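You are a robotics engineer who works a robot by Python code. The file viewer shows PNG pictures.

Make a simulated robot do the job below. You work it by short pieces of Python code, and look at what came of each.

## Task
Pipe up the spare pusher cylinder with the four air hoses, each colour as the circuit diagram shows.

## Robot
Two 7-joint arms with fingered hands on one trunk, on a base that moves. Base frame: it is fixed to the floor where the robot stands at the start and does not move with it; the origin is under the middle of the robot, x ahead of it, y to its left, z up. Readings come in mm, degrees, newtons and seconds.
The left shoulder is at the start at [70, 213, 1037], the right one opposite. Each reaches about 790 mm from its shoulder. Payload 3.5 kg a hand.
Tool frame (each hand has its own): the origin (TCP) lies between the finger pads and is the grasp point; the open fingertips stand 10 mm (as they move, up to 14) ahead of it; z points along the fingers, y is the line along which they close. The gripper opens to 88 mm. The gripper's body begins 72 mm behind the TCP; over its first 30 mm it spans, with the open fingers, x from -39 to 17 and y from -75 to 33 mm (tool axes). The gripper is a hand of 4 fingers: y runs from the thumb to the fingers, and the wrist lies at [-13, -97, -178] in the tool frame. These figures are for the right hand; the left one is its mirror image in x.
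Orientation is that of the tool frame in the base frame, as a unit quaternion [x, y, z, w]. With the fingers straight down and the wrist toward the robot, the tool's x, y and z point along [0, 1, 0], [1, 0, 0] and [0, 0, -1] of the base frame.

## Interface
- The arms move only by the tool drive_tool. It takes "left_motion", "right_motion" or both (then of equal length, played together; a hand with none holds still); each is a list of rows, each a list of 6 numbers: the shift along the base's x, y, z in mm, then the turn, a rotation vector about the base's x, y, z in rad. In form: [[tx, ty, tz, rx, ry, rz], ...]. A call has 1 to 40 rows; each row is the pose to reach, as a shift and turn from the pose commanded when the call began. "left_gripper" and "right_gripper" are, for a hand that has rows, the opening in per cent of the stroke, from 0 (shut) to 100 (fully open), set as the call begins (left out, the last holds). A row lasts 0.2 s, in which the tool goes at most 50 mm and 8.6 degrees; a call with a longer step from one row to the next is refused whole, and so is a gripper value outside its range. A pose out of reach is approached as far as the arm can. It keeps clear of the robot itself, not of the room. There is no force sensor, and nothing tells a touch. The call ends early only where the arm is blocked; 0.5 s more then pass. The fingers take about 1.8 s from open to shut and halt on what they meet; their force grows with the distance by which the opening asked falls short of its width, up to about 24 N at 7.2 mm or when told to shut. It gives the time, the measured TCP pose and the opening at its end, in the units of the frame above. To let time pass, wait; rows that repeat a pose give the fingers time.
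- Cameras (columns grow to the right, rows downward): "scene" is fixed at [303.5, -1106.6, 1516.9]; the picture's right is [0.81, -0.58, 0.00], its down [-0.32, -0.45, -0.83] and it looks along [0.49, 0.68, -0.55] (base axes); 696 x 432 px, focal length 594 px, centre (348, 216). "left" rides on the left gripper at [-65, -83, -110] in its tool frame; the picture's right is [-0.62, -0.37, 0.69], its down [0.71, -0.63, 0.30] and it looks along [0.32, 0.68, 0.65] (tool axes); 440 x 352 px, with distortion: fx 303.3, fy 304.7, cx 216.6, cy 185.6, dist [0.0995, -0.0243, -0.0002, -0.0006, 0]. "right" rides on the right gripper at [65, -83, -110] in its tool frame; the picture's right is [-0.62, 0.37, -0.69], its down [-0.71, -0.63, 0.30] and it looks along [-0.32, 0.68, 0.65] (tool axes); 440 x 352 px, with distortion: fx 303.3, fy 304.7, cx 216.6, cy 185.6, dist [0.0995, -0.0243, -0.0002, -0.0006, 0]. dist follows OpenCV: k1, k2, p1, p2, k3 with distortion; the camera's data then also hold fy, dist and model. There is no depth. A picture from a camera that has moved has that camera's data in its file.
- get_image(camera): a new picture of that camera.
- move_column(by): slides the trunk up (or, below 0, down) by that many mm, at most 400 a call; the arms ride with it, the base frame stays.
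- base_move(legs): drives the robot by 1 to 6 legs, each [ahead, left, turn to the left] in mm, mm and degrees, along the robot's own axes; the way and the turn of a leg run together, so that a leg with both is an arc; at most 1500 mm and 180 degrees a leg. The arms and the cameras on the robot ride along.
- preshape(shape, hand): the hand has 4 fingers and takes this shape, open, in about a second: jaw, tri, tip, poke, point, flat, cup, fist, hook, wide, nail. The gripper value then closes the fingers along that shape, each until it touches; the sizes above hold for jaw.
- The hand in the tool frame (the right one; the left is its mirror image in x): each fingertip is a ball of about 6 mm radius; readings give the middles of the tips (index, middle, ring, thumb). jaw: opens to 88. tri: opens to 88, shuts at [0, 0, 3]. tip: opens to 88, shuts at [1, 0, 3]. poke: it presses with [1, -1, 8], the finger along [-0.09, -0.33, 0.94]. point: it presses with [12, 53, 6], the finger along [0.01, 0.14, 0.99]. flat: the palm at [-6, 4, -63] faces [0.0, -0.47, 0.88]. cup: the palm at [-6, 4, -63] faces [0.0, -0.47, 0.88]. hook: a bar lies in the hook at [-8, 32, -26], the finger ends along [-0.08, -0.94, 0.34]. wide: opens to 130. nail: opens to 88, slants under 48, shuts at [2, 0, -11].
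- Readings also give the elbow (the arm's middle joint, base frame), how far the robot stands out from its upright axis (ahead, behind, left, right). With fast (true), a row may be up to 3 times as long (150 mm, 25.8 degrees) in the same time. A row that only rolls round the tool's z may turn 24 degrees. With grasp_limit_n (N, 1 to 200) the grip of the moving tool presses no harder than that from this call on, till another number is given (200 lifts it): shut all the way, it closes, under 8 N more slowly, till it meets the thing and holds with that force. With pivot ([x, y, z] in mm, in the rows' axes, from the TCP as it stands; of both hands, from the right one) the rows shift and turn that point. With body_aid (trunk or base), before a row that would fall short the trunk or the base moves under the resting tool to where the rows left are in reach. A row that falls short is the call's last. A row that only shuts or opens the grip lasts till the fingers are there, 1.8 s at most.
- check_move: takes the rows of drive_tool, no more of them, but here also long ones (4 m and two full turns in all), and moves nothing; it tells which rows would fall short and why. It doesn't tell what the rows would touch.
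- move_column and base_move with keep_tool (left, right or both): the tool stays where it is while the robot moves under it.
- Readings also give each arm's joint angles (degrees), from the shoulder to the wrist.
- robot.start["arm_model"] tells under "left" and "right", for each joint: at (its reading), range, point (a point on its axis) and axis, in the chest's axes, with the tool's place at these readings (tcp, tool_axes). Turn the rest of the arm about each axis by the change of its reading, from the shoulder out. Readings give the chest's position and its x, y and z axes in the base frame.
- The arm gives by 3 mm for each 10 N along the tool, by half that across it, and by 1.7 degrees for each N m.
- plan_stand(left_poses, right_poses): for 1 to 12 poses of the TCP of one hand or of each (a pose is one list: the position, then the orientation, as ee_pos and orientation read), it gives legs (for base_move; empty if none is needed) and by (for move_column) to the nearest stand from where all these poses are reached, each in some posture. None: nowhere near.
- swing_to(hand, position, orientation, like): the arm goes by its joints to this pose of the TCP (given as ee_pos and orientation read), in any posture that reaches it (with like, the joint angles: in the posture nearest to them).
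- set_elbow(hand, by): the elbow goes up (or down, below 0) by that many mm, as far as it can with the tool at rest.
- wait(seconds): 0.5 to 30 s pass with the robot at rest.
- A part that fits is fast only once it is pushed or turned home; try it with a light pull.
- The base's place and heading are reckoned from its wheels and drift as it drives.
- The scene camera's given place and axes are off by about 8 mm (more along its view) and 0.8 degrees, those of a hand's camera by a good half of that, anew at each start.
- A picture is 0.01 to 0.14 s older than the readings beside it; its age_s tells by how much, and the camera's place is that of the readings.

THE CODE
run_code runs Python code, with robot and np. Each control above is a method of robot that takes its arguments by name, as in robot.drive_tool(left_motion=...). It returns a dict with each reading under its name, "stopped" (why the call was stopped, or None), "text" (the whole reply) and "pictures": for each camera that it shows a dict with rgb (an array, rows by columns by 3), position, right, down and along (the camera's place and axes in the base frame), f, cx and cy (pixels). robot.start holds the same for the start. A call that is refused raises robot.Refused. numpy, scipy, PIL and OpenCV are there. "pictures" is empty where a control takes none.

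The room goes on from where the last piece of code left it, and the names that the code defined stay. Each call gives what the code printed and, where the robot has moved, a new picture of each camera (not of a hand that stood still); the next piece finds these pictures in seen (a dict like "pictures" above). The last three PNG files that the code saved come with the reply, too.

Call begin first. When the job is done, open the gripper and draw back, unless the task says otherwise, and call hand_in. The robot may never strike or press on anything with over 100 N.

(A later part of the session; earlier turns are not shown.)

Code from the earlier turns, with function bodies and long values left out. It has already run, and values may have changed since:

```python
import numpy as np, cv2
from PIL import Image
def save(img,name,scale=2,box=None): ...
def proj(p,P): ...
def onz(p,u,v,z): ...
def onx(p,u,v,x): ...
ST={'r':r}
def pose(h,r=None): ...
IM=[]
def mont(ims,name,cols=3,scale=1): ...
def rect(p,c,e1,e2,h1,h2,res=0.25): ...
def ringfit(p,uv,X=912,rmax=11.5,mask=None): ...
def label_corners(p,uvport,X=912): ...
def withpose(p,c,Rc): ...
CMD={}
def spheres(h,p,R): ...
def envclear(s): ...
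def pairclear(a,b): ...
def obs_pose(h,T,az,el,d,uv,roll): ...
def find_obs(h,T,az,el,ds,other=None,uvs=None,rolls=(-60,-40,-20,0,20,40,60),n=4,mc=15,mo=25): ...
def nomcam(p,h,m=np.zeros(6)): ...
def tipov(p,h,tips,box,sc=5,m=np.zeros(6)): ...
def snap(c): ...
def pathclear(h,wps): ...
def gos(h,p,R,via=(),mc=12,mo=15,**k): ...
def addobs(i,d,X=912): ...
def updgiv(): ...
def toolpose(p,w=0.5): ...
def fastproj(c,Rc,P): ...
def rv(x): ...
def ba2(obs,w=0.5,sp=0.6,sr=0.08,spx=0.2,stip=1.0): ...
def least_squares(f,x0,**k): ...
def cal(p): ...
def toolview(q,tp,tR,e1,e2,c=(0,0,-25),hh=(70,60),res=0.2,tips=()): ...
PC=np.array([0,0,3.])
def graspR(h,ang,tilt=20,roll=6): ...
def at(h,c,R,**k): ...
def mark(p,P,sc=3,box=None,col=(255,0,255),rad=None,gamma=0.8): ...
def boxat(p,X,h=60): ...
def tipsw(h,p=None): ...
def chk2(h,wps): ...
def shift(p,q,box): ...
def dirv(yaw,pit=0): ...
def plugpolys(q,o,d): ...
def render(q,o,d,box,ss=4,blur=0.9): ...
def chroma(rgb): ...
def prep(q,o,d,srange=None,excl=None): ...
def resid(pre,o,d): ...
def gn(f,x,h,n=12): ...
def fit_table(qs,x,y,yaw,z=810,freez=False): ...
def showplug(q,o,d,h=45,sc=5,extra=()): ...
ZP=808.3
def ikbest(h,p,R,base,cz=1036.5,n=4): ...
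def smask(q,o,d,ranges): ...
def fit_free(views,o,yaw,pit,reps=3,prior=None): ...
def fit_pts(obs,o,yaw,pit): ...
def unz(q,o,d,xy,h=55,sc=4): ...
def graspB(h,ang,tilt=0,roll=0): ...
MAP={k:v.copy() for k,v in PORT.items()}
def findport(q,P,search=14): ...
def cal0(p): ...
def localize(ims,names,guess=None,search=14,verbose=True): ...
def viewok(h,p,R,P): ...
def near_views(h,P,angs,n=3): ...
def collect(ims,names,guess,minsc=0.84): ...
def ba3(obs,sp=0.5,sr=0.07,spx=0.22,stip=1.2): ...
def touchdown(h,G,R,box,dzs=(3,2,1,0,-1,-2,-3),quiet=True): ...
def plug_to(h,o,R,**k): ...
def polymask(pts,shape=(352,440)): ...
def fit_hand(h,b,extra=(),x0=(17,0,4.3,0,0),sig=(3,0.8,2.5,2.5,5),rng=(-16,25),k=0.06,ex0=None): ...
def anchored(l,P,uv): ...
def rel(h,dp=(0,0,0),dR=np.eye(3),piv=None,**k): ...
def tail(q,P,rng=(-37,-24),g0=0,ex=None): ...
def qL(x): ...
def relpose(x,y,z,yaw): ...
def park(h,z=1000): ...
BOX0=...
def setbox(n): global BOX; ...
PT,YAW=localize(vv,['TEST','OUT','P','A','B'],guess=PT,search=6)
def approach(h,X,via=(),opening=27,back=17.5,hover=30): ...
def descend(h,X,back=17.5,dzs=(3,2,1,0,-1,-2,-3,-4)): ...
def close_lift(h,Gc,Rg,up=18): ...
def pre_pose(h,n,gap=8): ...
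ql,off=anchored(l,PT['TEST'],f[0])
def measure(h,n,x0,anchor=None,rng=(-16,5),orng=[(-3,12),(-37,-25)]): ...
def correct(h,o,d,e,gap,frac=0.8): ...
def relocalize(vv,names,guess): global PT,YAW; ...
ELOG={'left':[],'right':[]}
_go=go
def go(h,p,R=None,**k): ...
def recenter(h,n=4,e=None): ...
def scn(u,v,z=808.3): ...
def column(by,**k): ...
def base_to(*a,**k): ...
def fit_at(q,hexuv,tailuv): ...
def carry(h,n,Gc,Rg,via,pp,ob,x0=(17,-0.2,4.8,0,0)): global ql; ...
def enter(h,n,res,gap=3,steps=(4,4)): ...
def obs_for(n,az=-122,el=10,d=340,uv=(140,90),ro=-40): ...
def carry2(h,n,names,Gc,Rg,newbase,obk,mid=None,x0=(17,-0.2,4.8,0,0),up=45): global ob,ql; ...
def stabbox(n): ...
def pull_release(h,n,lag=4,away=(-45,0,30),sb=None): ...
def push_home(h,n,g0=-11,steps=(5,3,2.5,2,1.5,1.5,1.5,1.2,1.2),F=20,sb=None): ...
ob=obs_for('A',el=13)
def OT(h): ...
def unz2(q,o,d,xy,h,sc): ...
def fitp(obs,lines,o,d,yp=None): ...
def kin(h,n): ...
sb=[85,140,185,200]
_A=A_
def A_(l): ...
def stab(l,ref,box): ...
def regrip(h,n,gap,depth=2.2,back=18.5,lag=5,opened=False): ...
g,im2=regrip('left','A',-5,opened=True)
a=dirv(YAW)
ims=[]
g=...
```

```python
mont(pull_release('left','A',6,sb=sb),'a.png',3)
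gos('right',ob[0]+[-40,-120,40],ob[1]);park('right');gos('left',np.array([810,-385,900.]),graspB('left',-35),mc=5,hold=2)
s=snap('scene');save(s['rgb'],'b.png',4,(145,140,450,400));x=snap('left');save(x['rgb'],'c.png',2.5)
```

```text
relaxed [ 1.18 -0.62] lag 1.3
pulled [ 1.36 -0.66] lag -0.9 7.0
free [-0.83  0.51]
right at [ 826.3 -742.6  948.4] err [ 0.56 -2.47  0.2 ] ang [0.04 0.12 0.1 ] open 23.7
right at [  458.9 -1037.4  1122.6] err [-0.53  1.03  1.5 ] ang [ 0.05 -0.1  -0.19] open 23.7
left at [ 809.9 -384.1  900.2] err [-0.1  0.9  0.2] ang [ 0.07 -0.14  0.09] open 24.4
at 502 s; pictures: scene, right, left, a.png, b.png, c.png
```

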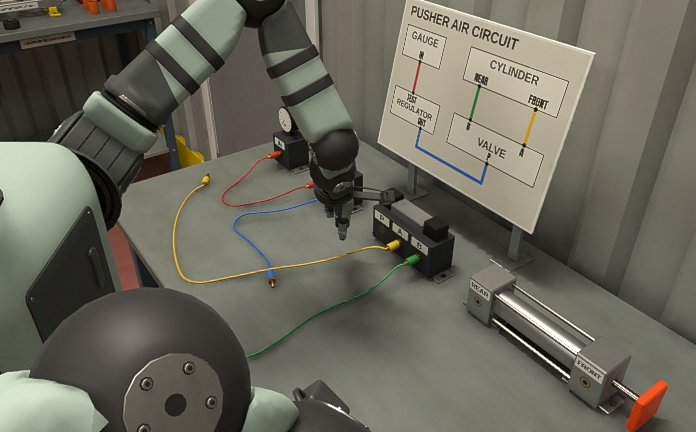

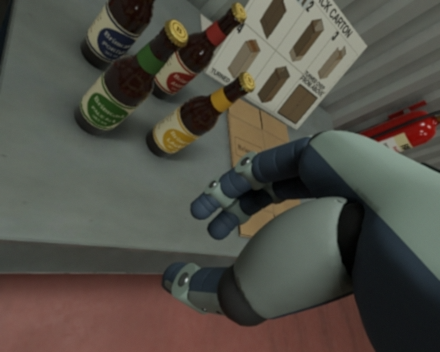

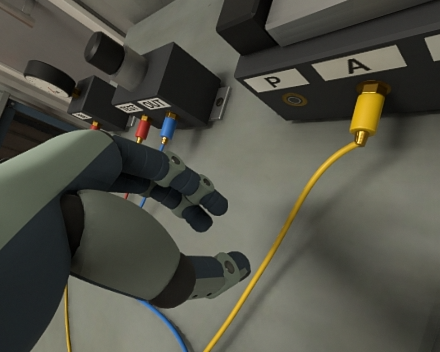

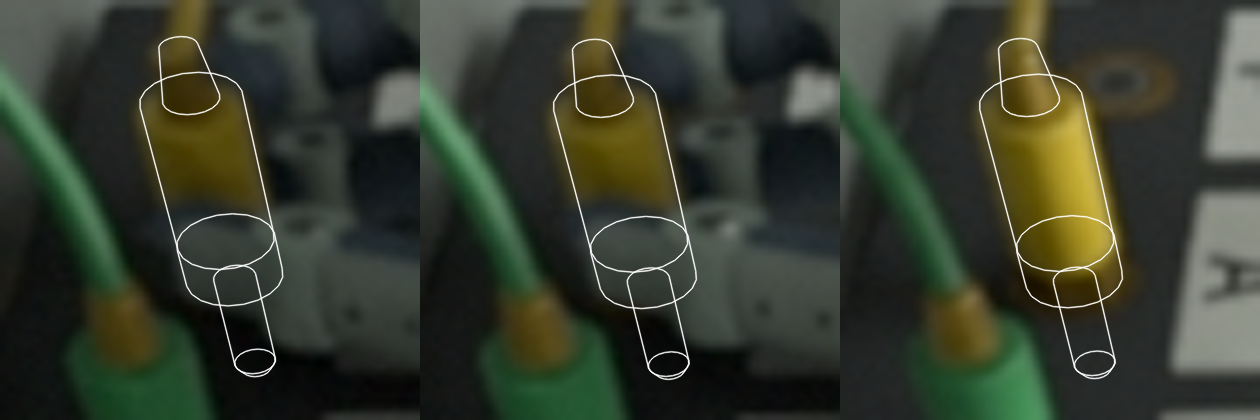

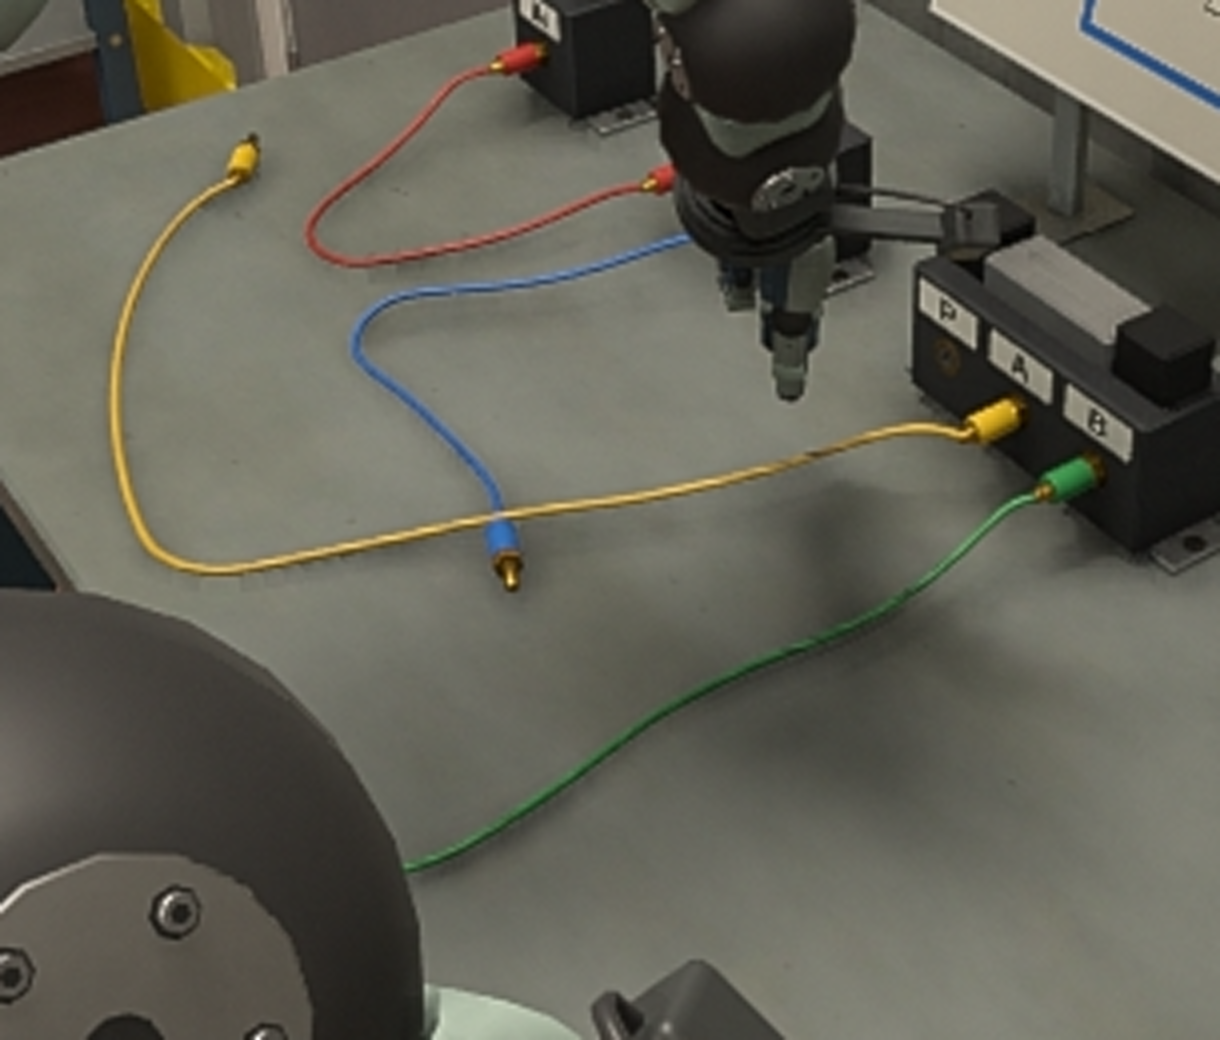

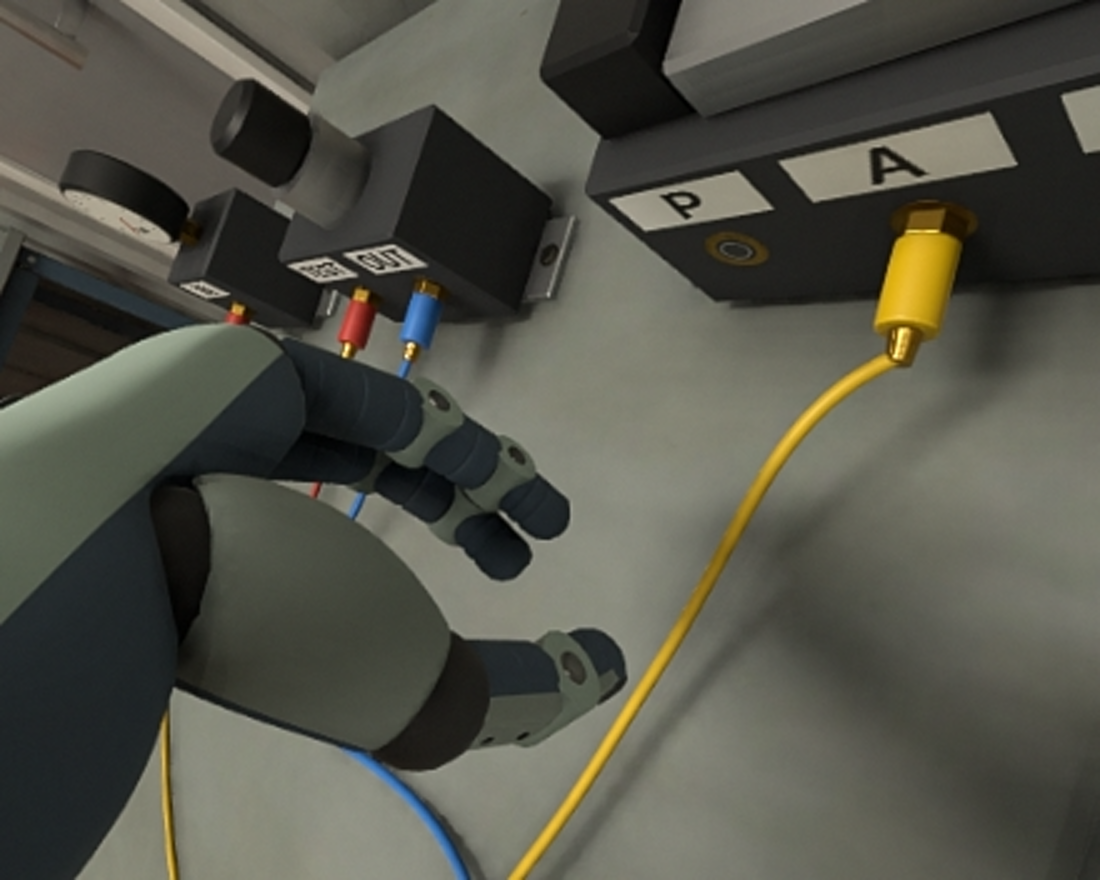

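```python
gos('left',np.array([800,-420,940.]),graspB('left',-100),mc=5)
r=base_to(20,-560,-35)
R=graspB('left',-165);gos('left',np.array([560,-455,885.]),R,hold=3);pv=snap('left')
Image.fromarray(mark(pv,[],2.5)).save('a.png');print(ST['r']['left_joint angles'])
```

```text
left at [ 801.  -420.2  941.7] err [ 1.  -0.2  1.7] ang [ 0.16 -0.01 -0.14] open 24.4
right cmd-vs-read [0.67 0.93 2.8 ] [ 0.05 -0.1  -0.14]
left cmd-vs-read [0.27 1.39 1.4 ] [-0.18 -0.15  0.23]
base [14.8, -562.6, -35.6] [521.0, 265.0, 502.0, 528.0]
left at [ 559.9 -455.8  885.6] err [-0.1 -0.8  0.6] ang [ 0.    0.   -0.07] open 24.6
[149.7, 43.2, -39.0, 113.3, -30.3, -16.9, -85.7]
at 511 s; pictures: scene, right, left, a.png
```

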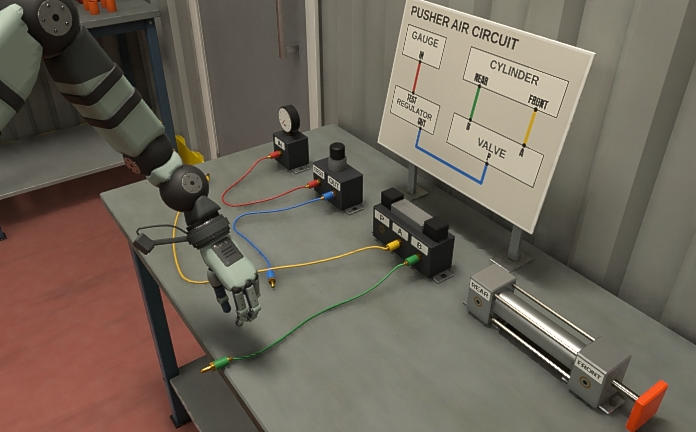

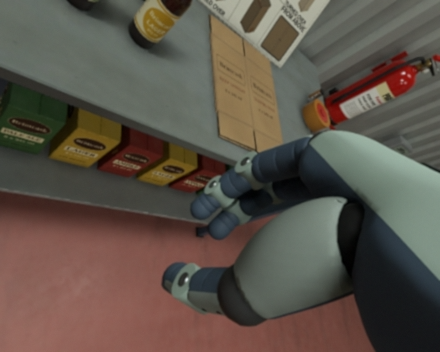

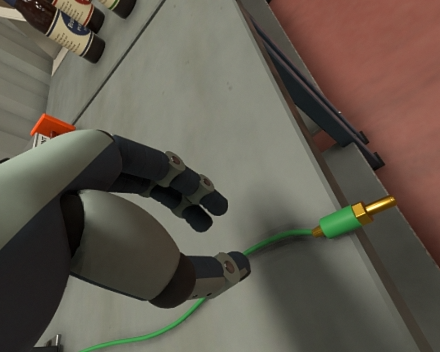

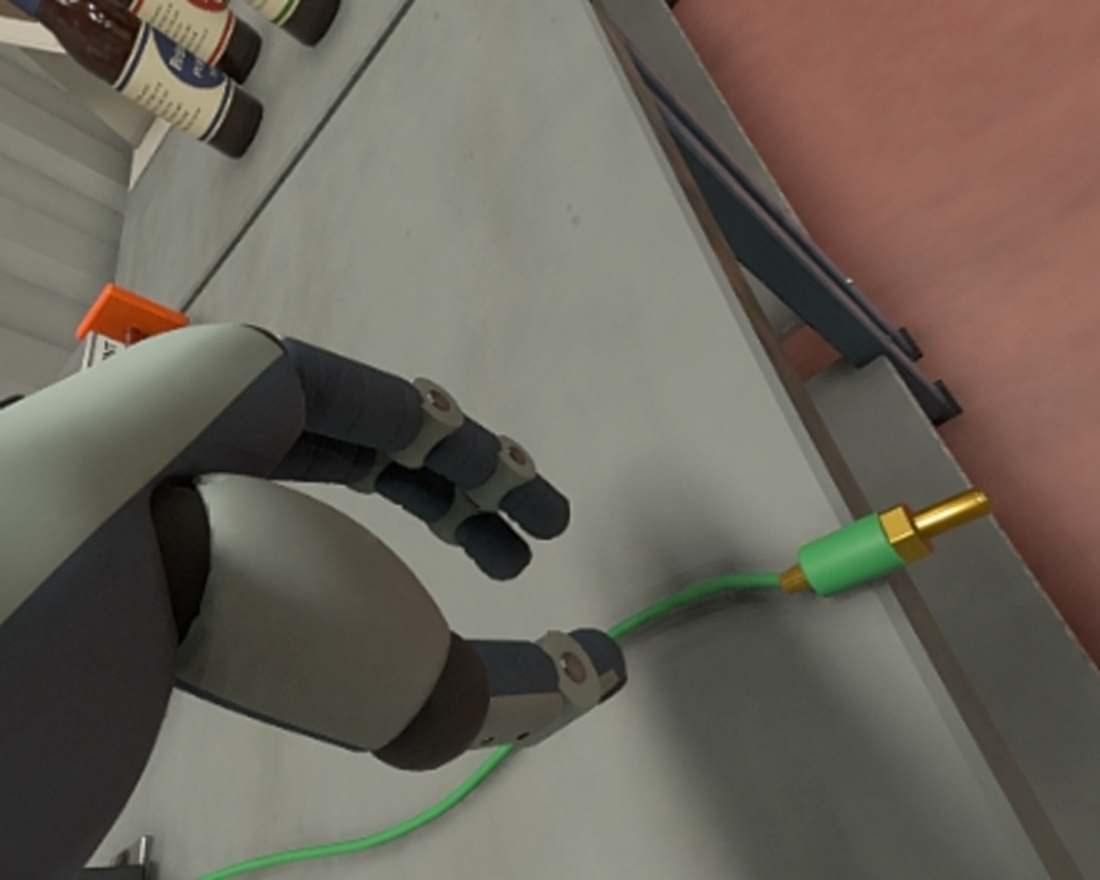

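```python
q=cal0(pv);X0=fit_at(q,(366,210),(315,232));print(X0)
R=graspB('left',-125);gos('left',np.array([525,-440,875.]),R,hold=3);pv2=snap('left')
q2=cal0(pv2)
X=fit_free([(q,[(-40,25)]),(q2,[(-40,25)])],np.r_[X0[:2],ZP],X0[2],0,reps=4);print(X)
print('edge',onz(q,355,238,801),onz(q,346,238,801),onz(q,300,150,801))
mont([showplug(q,X[:3],dirv(X[3],X[4]),55,5),showplug(q2,X[:3],dirv(X[3],X[4]),55,5)],'a.png',2)
```

```text
[ 505.61 -463.14  176.13  808.3 ]
left at [ 525.4 -439.5  876.7] err [0.4 0.5 1.7] ang [-0.11  0.2   0.03] open 24.6
[ 504.56 -461.92  810.55  175.82    0.58]
edge [ 521.34 -453.77  801.  ] [ 526.25 -456.14  801.  ] [ 527.58 -534.29  801.  ]
at 513 s; pictures: scene, left, a.png
```

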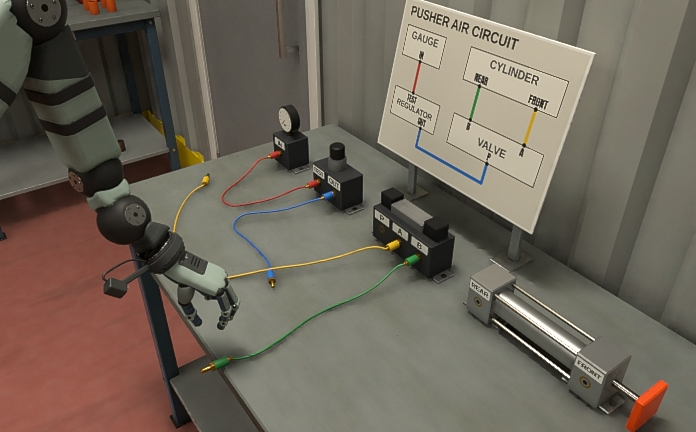

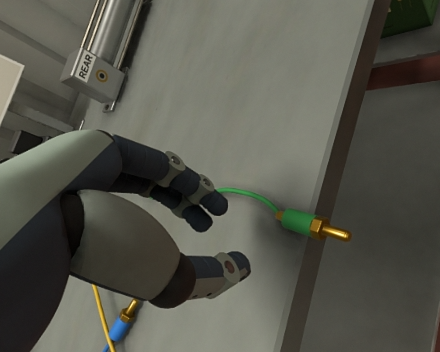

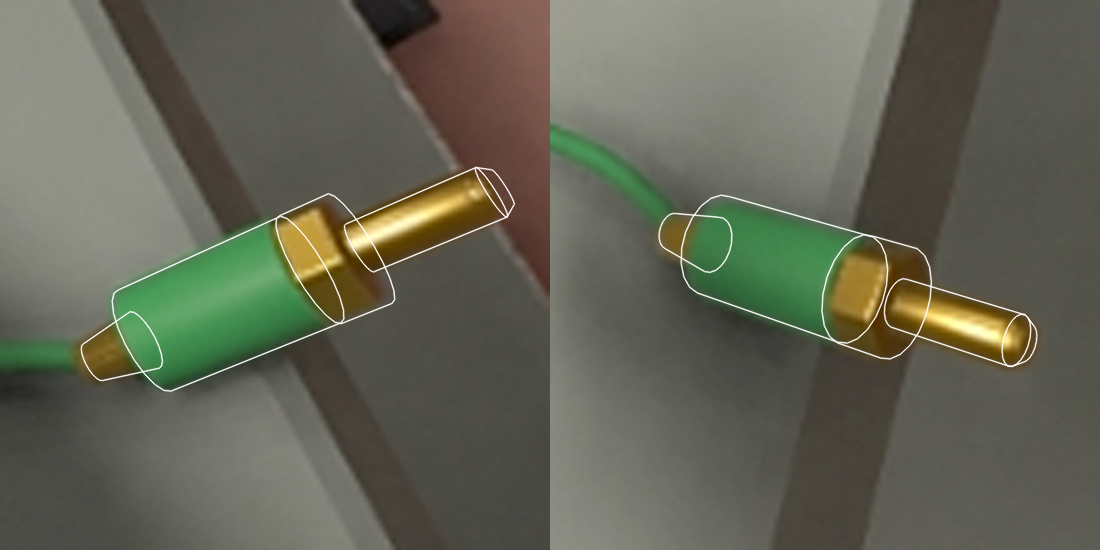

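```python
import inspect
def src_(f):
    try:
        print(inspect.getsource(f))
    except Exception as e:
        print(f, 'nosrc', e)
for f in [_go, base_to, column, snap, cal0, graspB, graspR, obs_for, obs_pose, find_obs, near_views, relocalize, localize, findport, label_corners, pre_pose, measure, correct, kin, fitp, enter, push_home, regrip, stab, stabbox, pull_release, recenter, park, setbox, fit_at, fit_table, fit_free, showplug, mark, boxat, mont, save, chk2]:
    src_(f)
print(PT, MAP, YAW, BOX0, X, X0)
```

```text
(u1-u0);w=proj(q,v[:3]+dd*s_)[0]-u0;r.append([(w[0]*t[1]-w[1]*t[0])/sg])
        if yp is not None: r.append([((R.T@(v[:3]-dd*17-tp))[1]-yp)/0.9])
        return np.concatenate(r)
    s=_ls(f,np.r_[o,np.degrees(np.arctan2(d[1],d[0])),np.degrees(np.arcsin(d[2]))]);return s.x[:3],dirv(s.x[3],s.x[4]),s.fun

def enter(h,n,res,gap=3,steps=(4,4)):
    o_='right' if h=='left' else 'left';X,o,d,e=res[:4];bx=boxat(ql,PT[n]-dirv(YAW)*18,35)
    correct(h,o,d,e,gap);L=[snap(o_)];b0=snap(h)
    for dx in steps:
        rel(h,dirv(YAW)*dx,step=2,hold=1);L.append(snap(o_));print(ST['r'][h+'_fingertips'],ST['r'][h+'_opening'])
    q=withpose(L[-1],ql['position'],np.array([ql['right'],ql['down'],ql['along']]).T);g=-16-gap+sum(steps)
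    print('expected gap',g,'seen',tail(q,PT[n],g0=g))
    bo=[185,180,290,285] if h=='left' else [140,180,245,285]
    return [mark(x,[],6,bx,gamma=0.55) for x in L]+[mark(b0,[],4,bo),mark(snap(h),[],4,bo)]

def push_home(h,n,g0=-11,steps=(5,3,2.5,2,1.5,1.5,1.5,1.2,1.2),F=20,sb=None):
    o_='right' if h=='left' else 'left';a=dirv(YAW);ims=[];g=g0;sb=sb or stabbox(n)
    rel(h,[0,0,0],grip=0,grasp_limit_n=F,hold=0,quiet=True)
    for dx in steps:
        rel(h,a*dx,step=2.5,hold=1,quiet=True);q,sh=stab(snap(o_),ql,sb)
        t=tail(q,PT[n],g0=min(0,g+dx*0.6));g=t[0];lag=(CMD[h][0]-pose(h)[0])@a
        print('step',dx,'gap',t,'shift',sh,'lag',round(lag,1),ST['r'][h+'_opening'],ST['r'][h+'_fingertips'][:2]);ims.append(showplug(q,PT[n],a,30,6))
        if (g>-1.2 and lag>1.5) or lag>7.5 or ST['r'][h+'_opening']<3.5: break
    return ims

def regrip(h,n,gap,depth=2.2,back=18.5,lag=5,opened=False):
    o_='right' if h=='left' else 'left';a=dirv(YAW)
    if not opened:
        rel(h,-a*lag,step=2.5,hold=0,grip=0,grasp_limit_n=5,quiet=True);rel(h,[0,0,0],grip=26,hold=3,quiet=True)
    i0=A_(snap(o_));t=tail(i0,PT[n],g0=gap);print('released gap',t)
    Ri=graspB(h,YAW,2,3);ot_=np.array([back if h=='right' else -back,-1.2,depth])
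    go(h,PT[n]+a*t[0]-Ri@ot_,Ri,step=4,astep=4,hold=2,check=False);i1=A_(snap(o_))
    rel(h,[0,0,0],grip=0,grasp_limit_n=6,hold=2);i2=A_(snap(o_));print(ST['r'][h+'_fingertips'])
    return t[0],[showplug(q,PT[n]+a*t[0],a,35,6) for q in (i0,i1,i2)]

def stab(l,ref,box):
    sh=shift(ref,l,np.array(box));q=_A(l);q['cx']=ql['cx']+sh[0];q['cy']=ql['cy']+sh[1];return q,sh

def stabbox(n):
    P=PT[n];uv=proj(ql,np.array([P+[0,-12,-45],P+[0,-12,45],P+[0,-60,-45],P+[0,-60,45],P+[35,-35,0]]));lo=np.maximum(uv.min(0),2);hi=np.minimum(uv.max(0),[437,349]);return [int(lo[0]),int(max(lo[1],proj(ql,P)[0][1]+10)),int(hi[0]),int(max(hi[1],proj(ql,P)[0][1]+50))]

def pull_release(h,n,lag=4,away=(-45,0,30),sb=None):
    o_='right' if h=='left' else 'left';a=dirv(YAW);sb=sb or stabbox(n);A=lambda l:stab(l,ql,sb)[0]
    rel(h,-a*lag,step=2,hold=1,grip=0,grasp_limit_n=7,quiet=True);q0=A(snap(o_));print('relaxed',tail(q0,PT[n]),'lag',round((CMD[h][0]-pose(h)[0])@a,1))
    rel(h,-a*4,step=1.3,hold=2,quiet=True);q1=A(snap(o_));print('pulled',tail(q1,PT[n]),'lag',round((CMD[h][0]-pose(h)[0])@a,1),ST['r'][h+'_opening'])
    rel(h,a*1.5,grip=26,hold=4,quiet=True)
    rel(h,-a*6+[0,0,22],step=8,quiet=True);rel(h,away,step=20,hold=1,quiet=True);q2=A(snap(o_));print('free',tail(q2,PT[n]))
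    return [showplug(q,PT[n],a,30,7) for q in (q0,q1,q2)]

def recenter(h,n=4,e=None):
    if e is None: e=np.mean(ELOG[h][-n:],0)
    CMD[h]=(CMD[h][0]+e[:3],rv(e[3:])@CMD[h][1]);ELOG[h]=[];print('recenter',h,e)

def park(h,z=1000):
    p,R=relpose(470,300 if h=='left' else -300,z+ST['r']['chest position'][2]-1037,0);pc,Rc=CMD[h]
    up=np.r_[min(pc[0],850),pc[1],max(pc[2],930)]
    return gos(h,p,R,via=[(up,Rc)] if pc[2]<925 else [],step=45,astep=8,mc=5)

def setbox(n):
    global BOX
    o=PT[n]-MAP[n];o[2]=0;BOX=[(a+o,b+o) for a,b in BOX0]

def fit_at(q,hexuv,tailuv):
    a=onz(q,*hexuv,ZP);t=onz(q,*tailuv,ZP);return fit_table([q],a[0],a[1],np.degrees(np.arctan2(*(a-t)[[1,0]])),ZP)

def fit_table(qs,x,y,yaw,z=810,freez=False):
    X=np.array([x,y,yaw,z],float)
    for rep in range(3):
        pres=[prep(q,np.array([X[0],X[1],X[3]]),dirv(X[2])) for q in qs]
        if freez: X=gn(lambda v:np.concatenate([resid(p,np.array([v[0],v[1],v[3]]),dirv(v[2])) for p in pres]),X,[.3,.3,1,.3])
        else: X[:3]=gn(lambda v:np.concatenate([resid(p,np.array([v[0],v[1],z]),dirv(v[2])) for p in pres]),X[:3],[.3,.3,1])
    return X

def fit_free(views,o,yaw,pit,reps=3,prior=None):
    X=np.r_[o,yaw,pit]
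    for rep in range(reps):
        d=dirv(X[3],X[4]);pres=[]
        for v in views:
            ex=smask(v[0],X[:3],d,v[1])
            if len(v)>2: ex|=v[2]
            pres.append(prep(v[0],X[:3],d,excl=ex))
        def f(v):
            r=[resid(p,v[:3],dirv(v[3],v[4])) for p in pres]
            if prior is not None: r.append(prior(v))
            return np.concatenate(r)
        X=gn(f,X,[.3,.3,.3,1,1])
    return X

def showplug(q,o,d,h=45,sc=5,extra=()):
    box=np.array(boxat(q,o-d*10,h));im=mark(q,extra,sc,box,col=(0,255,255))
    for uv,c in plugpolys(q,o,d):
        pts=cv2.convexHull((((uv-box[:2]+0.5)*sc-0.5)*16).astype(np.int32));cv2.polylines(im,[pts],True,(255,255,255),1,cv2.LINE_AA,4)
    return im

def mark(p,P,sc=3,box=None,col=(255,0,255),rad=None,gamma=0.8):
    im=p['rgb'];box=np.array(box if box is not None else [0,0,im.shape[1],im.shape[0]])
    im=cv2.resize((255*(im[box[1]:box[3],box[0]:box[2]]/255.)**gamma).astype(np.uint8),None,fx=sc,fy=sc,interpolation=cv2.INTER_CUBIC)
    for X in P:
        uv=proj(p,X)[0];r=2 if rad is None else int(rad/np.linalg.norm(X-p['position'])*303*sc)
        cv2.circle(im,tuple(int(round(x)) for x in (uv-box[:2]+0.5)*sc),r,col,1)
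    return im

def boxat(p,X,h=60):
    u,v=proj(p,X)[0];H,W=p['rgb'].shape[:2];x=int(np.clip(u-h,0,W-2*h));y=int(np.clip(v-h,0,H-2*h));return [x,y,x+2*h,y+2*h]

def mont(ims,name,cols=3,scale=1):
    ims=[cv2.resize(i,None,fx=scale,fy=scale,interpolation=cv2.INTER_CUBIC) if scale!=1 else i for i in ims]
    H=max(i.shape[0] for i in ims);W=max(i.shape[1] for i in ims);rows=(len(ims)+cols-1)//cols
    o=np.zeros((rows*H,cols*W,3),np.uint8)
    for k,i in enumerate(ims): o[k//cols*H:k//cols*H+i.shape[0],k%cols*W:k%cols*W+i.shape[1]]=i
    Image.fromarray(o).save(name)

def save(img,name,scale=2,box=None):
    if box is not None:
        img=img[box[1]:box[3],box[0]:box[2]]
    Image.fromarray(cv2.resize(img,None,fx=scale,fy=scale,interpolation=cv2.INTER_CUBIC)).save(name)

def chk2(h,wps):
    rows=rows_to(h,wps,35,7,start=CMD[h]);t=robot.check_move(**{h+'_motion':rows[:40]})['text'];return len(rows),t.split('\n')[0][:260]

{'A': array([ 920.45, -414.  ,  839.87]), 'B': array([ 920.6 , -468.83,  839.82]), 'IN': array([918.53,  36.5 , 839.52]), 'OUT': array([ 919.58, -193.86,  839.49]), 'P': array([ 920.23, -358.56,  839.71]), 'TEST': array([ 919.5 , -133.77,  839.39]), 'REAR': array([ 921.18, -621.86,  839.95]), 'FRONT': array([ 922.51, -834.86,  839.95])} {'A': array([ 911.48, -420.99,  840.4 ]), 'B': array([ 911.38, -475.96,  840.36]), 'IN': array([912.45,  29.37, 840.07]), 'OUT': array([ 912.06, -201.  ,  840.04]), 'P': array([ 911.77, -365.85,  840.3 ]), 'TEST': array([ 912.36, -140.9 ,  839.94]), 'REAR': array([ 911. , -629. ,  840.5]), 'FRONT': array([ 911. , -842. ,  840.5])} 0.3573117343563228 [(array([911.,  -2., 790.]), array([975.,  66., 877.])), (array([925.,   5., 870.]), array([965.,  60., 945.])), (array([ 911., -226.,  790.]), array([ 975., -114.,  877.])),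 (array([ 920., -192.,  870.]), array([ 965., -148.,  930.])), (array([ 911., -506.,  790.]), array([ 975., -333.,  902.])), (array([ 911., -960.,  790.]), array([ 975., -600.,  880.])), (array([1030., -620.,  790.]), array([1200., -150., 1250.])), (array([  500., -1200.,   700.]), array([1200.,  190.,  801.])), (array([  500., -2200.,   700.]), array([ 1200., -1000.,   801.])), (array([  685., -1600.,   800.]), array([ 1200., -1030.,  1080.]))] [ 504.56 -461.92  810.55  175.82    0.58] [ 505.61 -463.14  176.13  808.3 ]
at 513 s; pictures: none, as the robot has not moved
```

```python
s=snap('scene');l=snap('left')
Image.fromarray(s['rgb']).resize((1392,864),Image.LANCZOS).save('a.png')
Image.fromarray(l['rgb']).resize((880,704),Image.LANCZOS).save('b.png')
print(ST['r']['text'] if 'text' in ST['r'] else ST['r'])
```

```text
time_s: 512.6
left_ee_pos: [525.4, -439.5, 876.7]
left_orientation: [0.887, 0.462, -0.002, 0.0]
left_opening: 24.6
left_shape: tri
left_fingertips: [[-6.8, 17.5, 3.6], [7.1, 18.4, 2.8], [20.6, -5.8, -46.5], [-0.1, -18.0, 2.3]]
left_joint angles: [152.7, 40.0, -45.3, 134.3, -28.4, 20.2, -62.9]
left_elbow: [412.0, -330.6, 1336.5]
right_ee_pos: [227.3, -1078.5, 1122.5]
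right_orientation: [0.89, 0.456, 0.001, 0.0]
right_opening: 23.7
right_shape: tri
right_fingertips: [[7.8, 17.7, 3.4], [-8.2, 18.4, 3.5], [-21.4, -6.1, -47.3], [0.9, -19.4, 3.8]]
right_joint angles: [152.0, 59.1, 57.3, 114.4, 74.8, -6.8, -37.1]
right_elbow: [-112.5, -1024.9, 1302.5]
left joints allow a turn about the tool's z of: [180.0, -30.0]
trunk travel left (down, up): [-721.0, 119.0]
robot x, y, heading: [14.8, -562.6, -35.6]
stands out: [522.0, 265.0, 492.0, 528.0]
chest position: [17.8, -562.1, 1156.9]
chest axes: [[0.8141, -0.5807, -0.0022], [0.5807, 0.8141, -0.0002], [0.0019, -0.0011, 1.0]]
at 513 s; pictures: a.png, b.png
```

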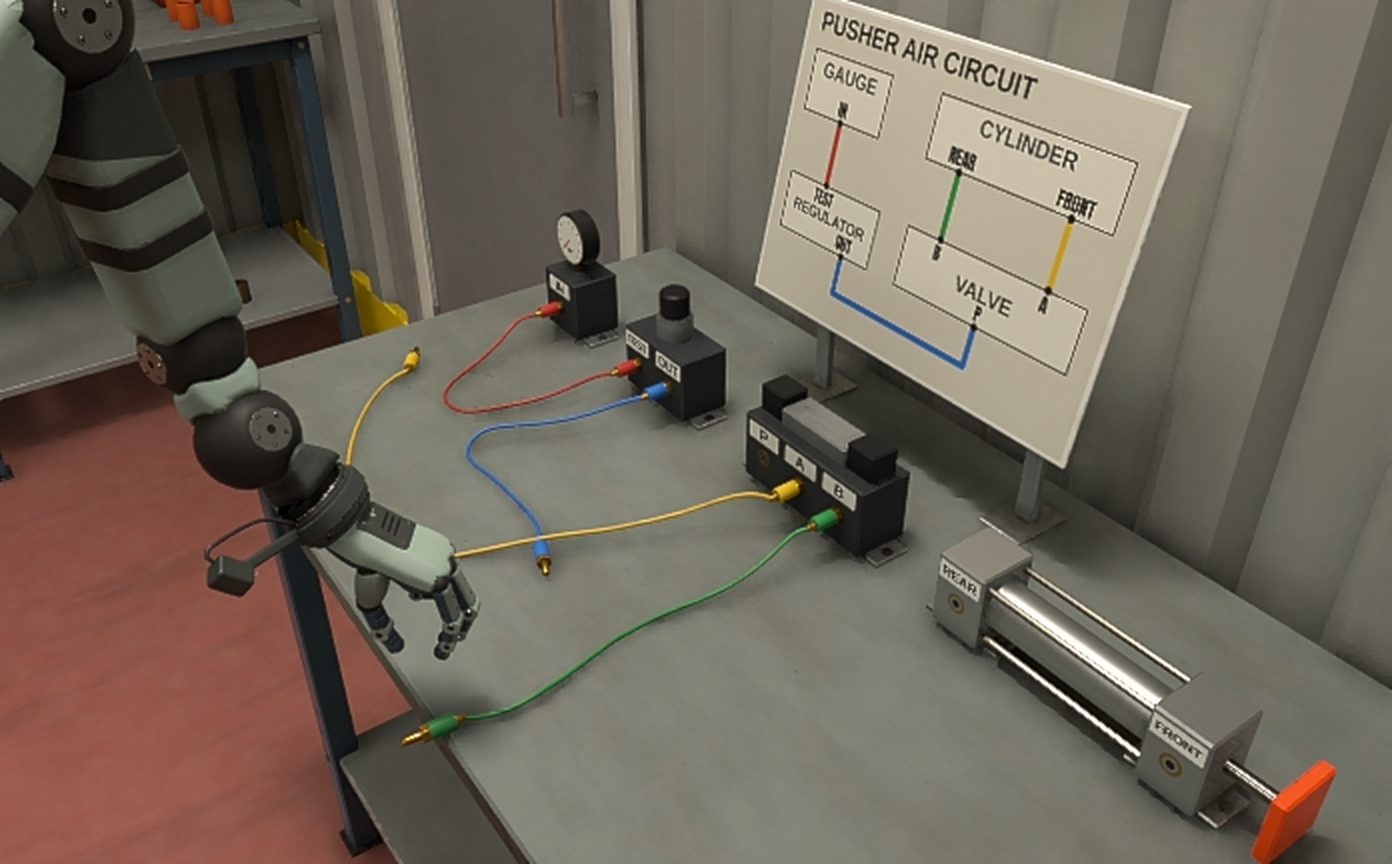

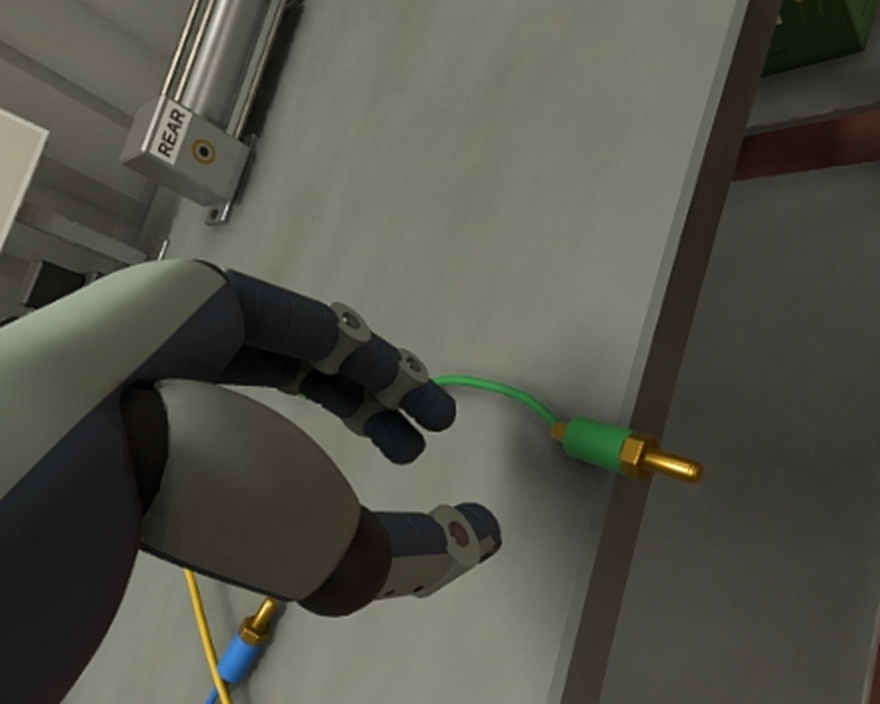

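```python
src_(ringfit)
out=[]
for p in IM[-40:]:
    if p['cam']=='scene': continue
    q=cal0(p)
    for n in ('REAR','FRONT'):
        uv=proj(q,PT[n])[0]
        if 10<uv[0]<430 and 10<uv[1]<342 and (PT[n]-q['position'])@q['along']>0:
            f=findport(q,PT[n],14)
            print(p['id'],p['cam'],n,uv.round(),round(np.linalg.norm(PT[n]-q['position'])),None if f is None else (f[0],len(f[1]),f[2:],onx(q,*f[0],PT[n][0])))
q=cal0(l);im,_,_=rect(q,PT['REAR'],[0,-1,0],[0,0,-1],50,50,0.2);Image.fromarray(im).save('a.png')
```

```text
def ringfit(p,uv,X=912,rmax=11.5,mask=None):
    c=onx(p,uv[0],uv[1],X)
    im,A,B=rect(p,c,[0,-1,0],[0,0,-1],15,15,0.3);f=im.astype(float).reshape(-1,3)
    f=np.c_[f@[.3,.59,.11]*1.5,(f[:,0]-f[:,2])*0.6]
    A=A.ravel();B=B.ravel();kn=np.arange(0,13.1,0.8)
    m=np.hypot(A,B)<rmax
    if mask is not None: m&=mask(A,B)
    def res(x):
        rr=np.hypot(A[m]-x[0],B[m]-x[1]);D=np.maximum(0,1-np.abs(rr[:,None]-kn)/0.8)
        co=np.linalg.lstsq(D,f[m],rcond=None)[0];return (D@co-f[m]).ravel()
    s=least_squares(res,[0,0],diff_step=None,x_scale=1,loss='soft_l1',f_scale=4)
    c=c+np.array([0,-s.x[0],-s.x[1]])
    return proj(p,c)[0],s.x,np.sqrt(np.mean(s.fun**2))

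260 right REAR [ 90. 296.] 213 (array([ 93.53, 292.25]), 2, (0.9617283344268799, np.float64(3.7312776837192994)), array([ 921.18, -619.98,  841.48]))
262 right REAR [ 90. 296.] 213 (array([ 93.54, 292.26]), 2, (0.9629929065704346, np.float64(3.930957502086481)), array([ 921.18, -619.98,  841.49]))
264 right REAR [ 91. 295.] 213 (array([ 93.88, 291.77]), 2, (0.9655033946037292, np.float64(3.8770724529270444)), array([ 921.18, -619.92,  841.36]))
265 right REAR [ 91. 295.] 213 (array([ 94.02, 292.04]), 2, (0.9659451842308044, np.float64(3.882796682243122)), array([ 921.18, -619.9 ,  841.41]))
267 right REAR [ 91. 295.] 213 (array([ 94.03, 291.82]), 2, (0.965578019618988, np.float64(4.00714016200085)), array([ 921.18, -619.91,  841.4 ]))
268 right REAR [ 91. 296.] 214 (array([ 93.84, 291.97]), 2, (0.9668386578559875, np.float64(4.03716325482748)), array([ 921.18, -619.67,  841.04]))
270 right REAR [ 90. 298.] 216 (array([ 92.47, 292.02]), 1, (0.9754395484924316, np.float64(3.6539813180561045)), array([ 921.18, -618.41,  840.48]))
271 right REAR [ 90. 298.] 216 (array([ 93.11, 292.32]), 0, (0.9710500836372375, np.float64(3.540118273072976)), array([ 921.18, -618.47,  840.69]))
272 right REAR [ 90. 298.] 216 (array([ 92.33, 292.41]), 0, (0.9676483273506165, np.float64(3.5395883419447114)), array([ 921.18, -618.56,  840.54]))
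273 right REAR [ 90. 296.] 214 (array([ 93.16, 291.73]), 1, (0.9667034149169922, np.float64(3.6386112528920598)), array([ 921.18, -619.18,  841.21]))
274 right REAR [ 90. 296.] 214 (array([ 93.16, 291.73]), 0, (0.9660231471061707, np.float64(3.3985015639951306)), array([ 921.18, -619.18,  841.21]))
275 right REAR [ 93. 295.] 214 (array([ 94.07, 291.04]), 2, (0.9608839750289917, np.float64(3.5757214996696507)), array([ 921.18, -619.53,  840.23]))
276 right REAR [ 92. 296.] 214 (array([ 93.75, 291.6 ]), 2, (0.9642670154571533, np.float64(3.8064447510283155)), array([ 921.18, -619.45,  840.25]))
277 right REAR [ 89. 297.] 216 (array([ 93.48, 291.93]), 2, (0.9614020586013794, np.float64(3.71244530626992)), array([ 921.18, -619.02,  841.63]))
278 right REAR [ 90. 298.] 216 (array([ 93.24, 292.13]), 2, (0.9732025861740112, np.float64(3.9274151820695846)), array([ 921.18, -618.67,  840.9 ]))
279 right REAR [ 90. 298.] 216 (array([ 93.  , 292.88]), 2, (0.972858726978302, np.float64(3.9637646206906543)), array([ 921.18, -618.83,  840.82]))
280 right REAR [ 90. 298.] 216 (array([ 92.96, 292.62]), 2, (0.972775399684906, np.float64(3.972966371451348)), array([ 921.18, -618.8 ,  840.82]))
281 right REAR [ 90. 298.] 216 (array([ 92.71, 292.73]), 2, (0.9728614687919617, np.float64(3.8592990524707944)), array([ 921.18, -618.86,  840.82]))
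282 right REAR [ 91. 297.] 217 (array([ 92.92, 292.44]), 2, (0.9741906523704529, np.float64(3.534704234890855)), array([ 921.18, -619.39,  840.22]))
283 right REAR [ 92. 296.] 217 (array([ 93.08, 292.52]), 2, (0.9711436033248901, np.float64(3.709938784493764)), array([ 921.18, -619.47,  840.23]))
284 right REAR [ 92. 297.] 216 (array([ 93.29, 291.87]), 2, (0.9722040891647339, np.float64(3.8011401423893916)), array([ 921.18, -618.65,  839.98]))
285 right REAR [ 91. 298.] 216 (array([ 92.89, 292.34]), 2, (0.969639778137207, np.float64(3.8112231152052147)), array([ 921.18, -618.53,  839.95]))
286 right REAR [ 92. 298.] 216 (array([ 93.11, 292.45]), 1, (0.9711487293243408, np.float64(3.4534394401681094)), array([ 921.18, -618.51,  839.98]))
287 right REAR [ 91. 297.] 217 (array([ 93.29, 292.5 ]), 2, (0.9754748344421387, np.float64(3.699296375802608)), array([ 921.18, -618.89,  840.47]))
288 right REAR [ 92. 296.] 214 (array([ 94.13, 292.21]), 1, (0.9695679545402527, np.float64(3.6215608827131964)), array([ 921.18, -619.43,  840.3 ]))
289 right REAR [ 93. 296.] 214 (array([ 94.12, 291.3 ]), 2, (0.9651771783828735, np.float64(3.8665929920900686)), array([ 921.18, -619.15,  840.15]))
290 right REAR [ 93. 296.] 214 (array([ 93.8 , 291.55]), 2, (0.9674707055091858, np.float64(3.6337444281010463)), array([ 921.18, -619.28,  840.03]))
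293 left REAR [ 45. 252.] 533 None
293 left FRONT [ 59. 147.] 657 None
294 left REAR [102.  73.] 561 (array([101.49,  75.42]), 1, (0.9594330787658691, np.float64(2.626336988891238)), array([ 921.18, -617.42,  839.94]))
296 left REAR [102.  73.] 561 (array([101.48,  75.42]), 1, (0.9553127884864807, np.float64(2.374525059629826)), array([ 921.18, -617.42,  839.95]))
at 513 s; pictures: a.png
```

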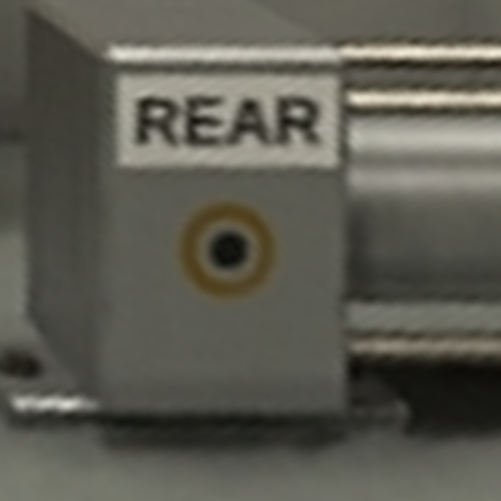

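```python
MAP['REAR']=np.array([911.2,-626.3,840.4]);MAP['FRONT']=np.array([910.8,-840,840.5]);PT['REAR']=np.array([920.5,-619.0,840.0])
Xm=np.array([505.0,-462.5,-184.0,ZP])
Xc,b=approach('left',Xm,opening=30,hover=28)
q=cal0(b);mont([showplug(q,np.r_[Xc[:2],ZP],dirv(Xc[2]),70,5)],'a.png',1)
print(ST['r']['left_joint angles'],ST['r']['left joints allow a turn about the tool\'s z of'])
```

```text
left at [ 521.  -463.8  842. ] err [-1.48 -0.34  1.51] ang [-0.16  0.06  0.1 ] open 26.9
refit [ 504.74 -462.94 -183.  ] [-0.26 -0.44  1.  ]
[136.9, 47.9, -35.1, 109.1, -38.9, -24.8, -102.5] [120.0, -80.0]
at 515 s; pictures: scene, left, a.png
```

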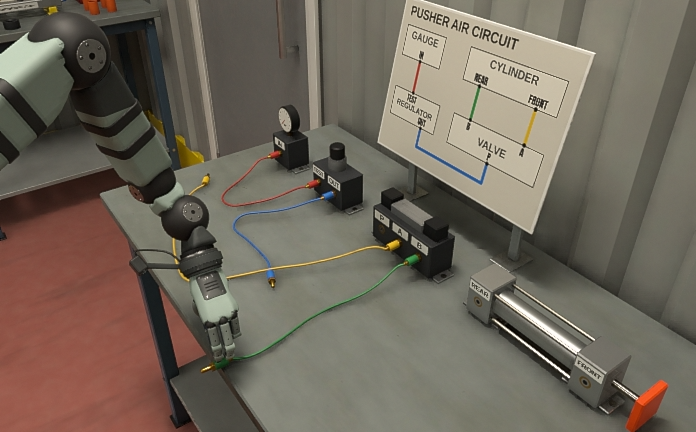

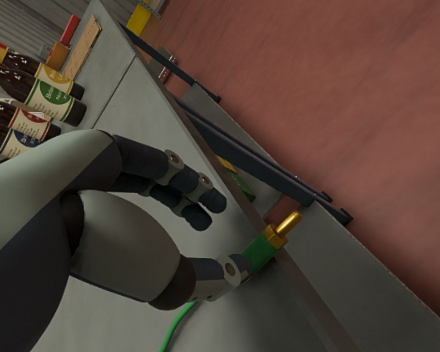

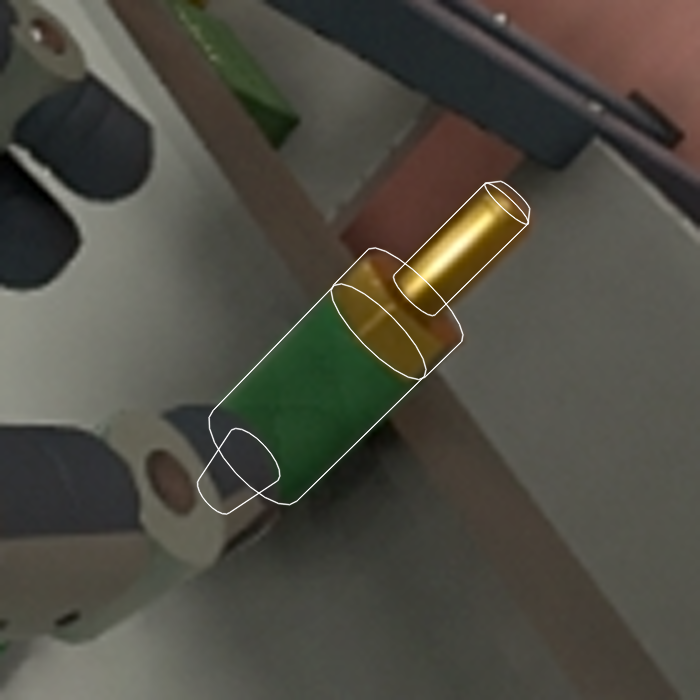

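```python
recenter('left',1,e=np.array([0,0,0,0,0,0.]))
Xm=np.array([504.6,-462.7,-183.5,ZP])
Gc,Rg,s=descend('left',Xm,dzs=(3,2,1,0,-1,-2,-3))
q=cal0(s);mont([showplug(q,np.r_[Xm[:2],ZP],dirv(Xm[2]),70,5)],'a.png',1);print(Gc,pose('left')[0],ST['r']['left_fingertips'])
print(chk2('left',[(Gc-Rg@PC+[0,0,20],Rg),(np.array([600,-540,875.]),graspB('left',-90,0,5))]))
```

```text
recenter left [0. 0. 0. 0. 0. 0.]
moved [0.01 0.95 1.65 2.96 4.12 4.63 5.09] zerr [1.01 1.11 1.41 2.71 2.21 1.91 2.71] knee -2.15
[ 522.07 -463.77  807.15] [ 521.8 -462.7  812.8] [[-7.0, 18.8, 2.9], [6.4, 19.1, 3.6], [20.6, -5.8, -46.5], [-0.1, -19.8, 2.3]]
(15, 'every row is in reach')
at 522 s; pictures: scene, left, a.png
```

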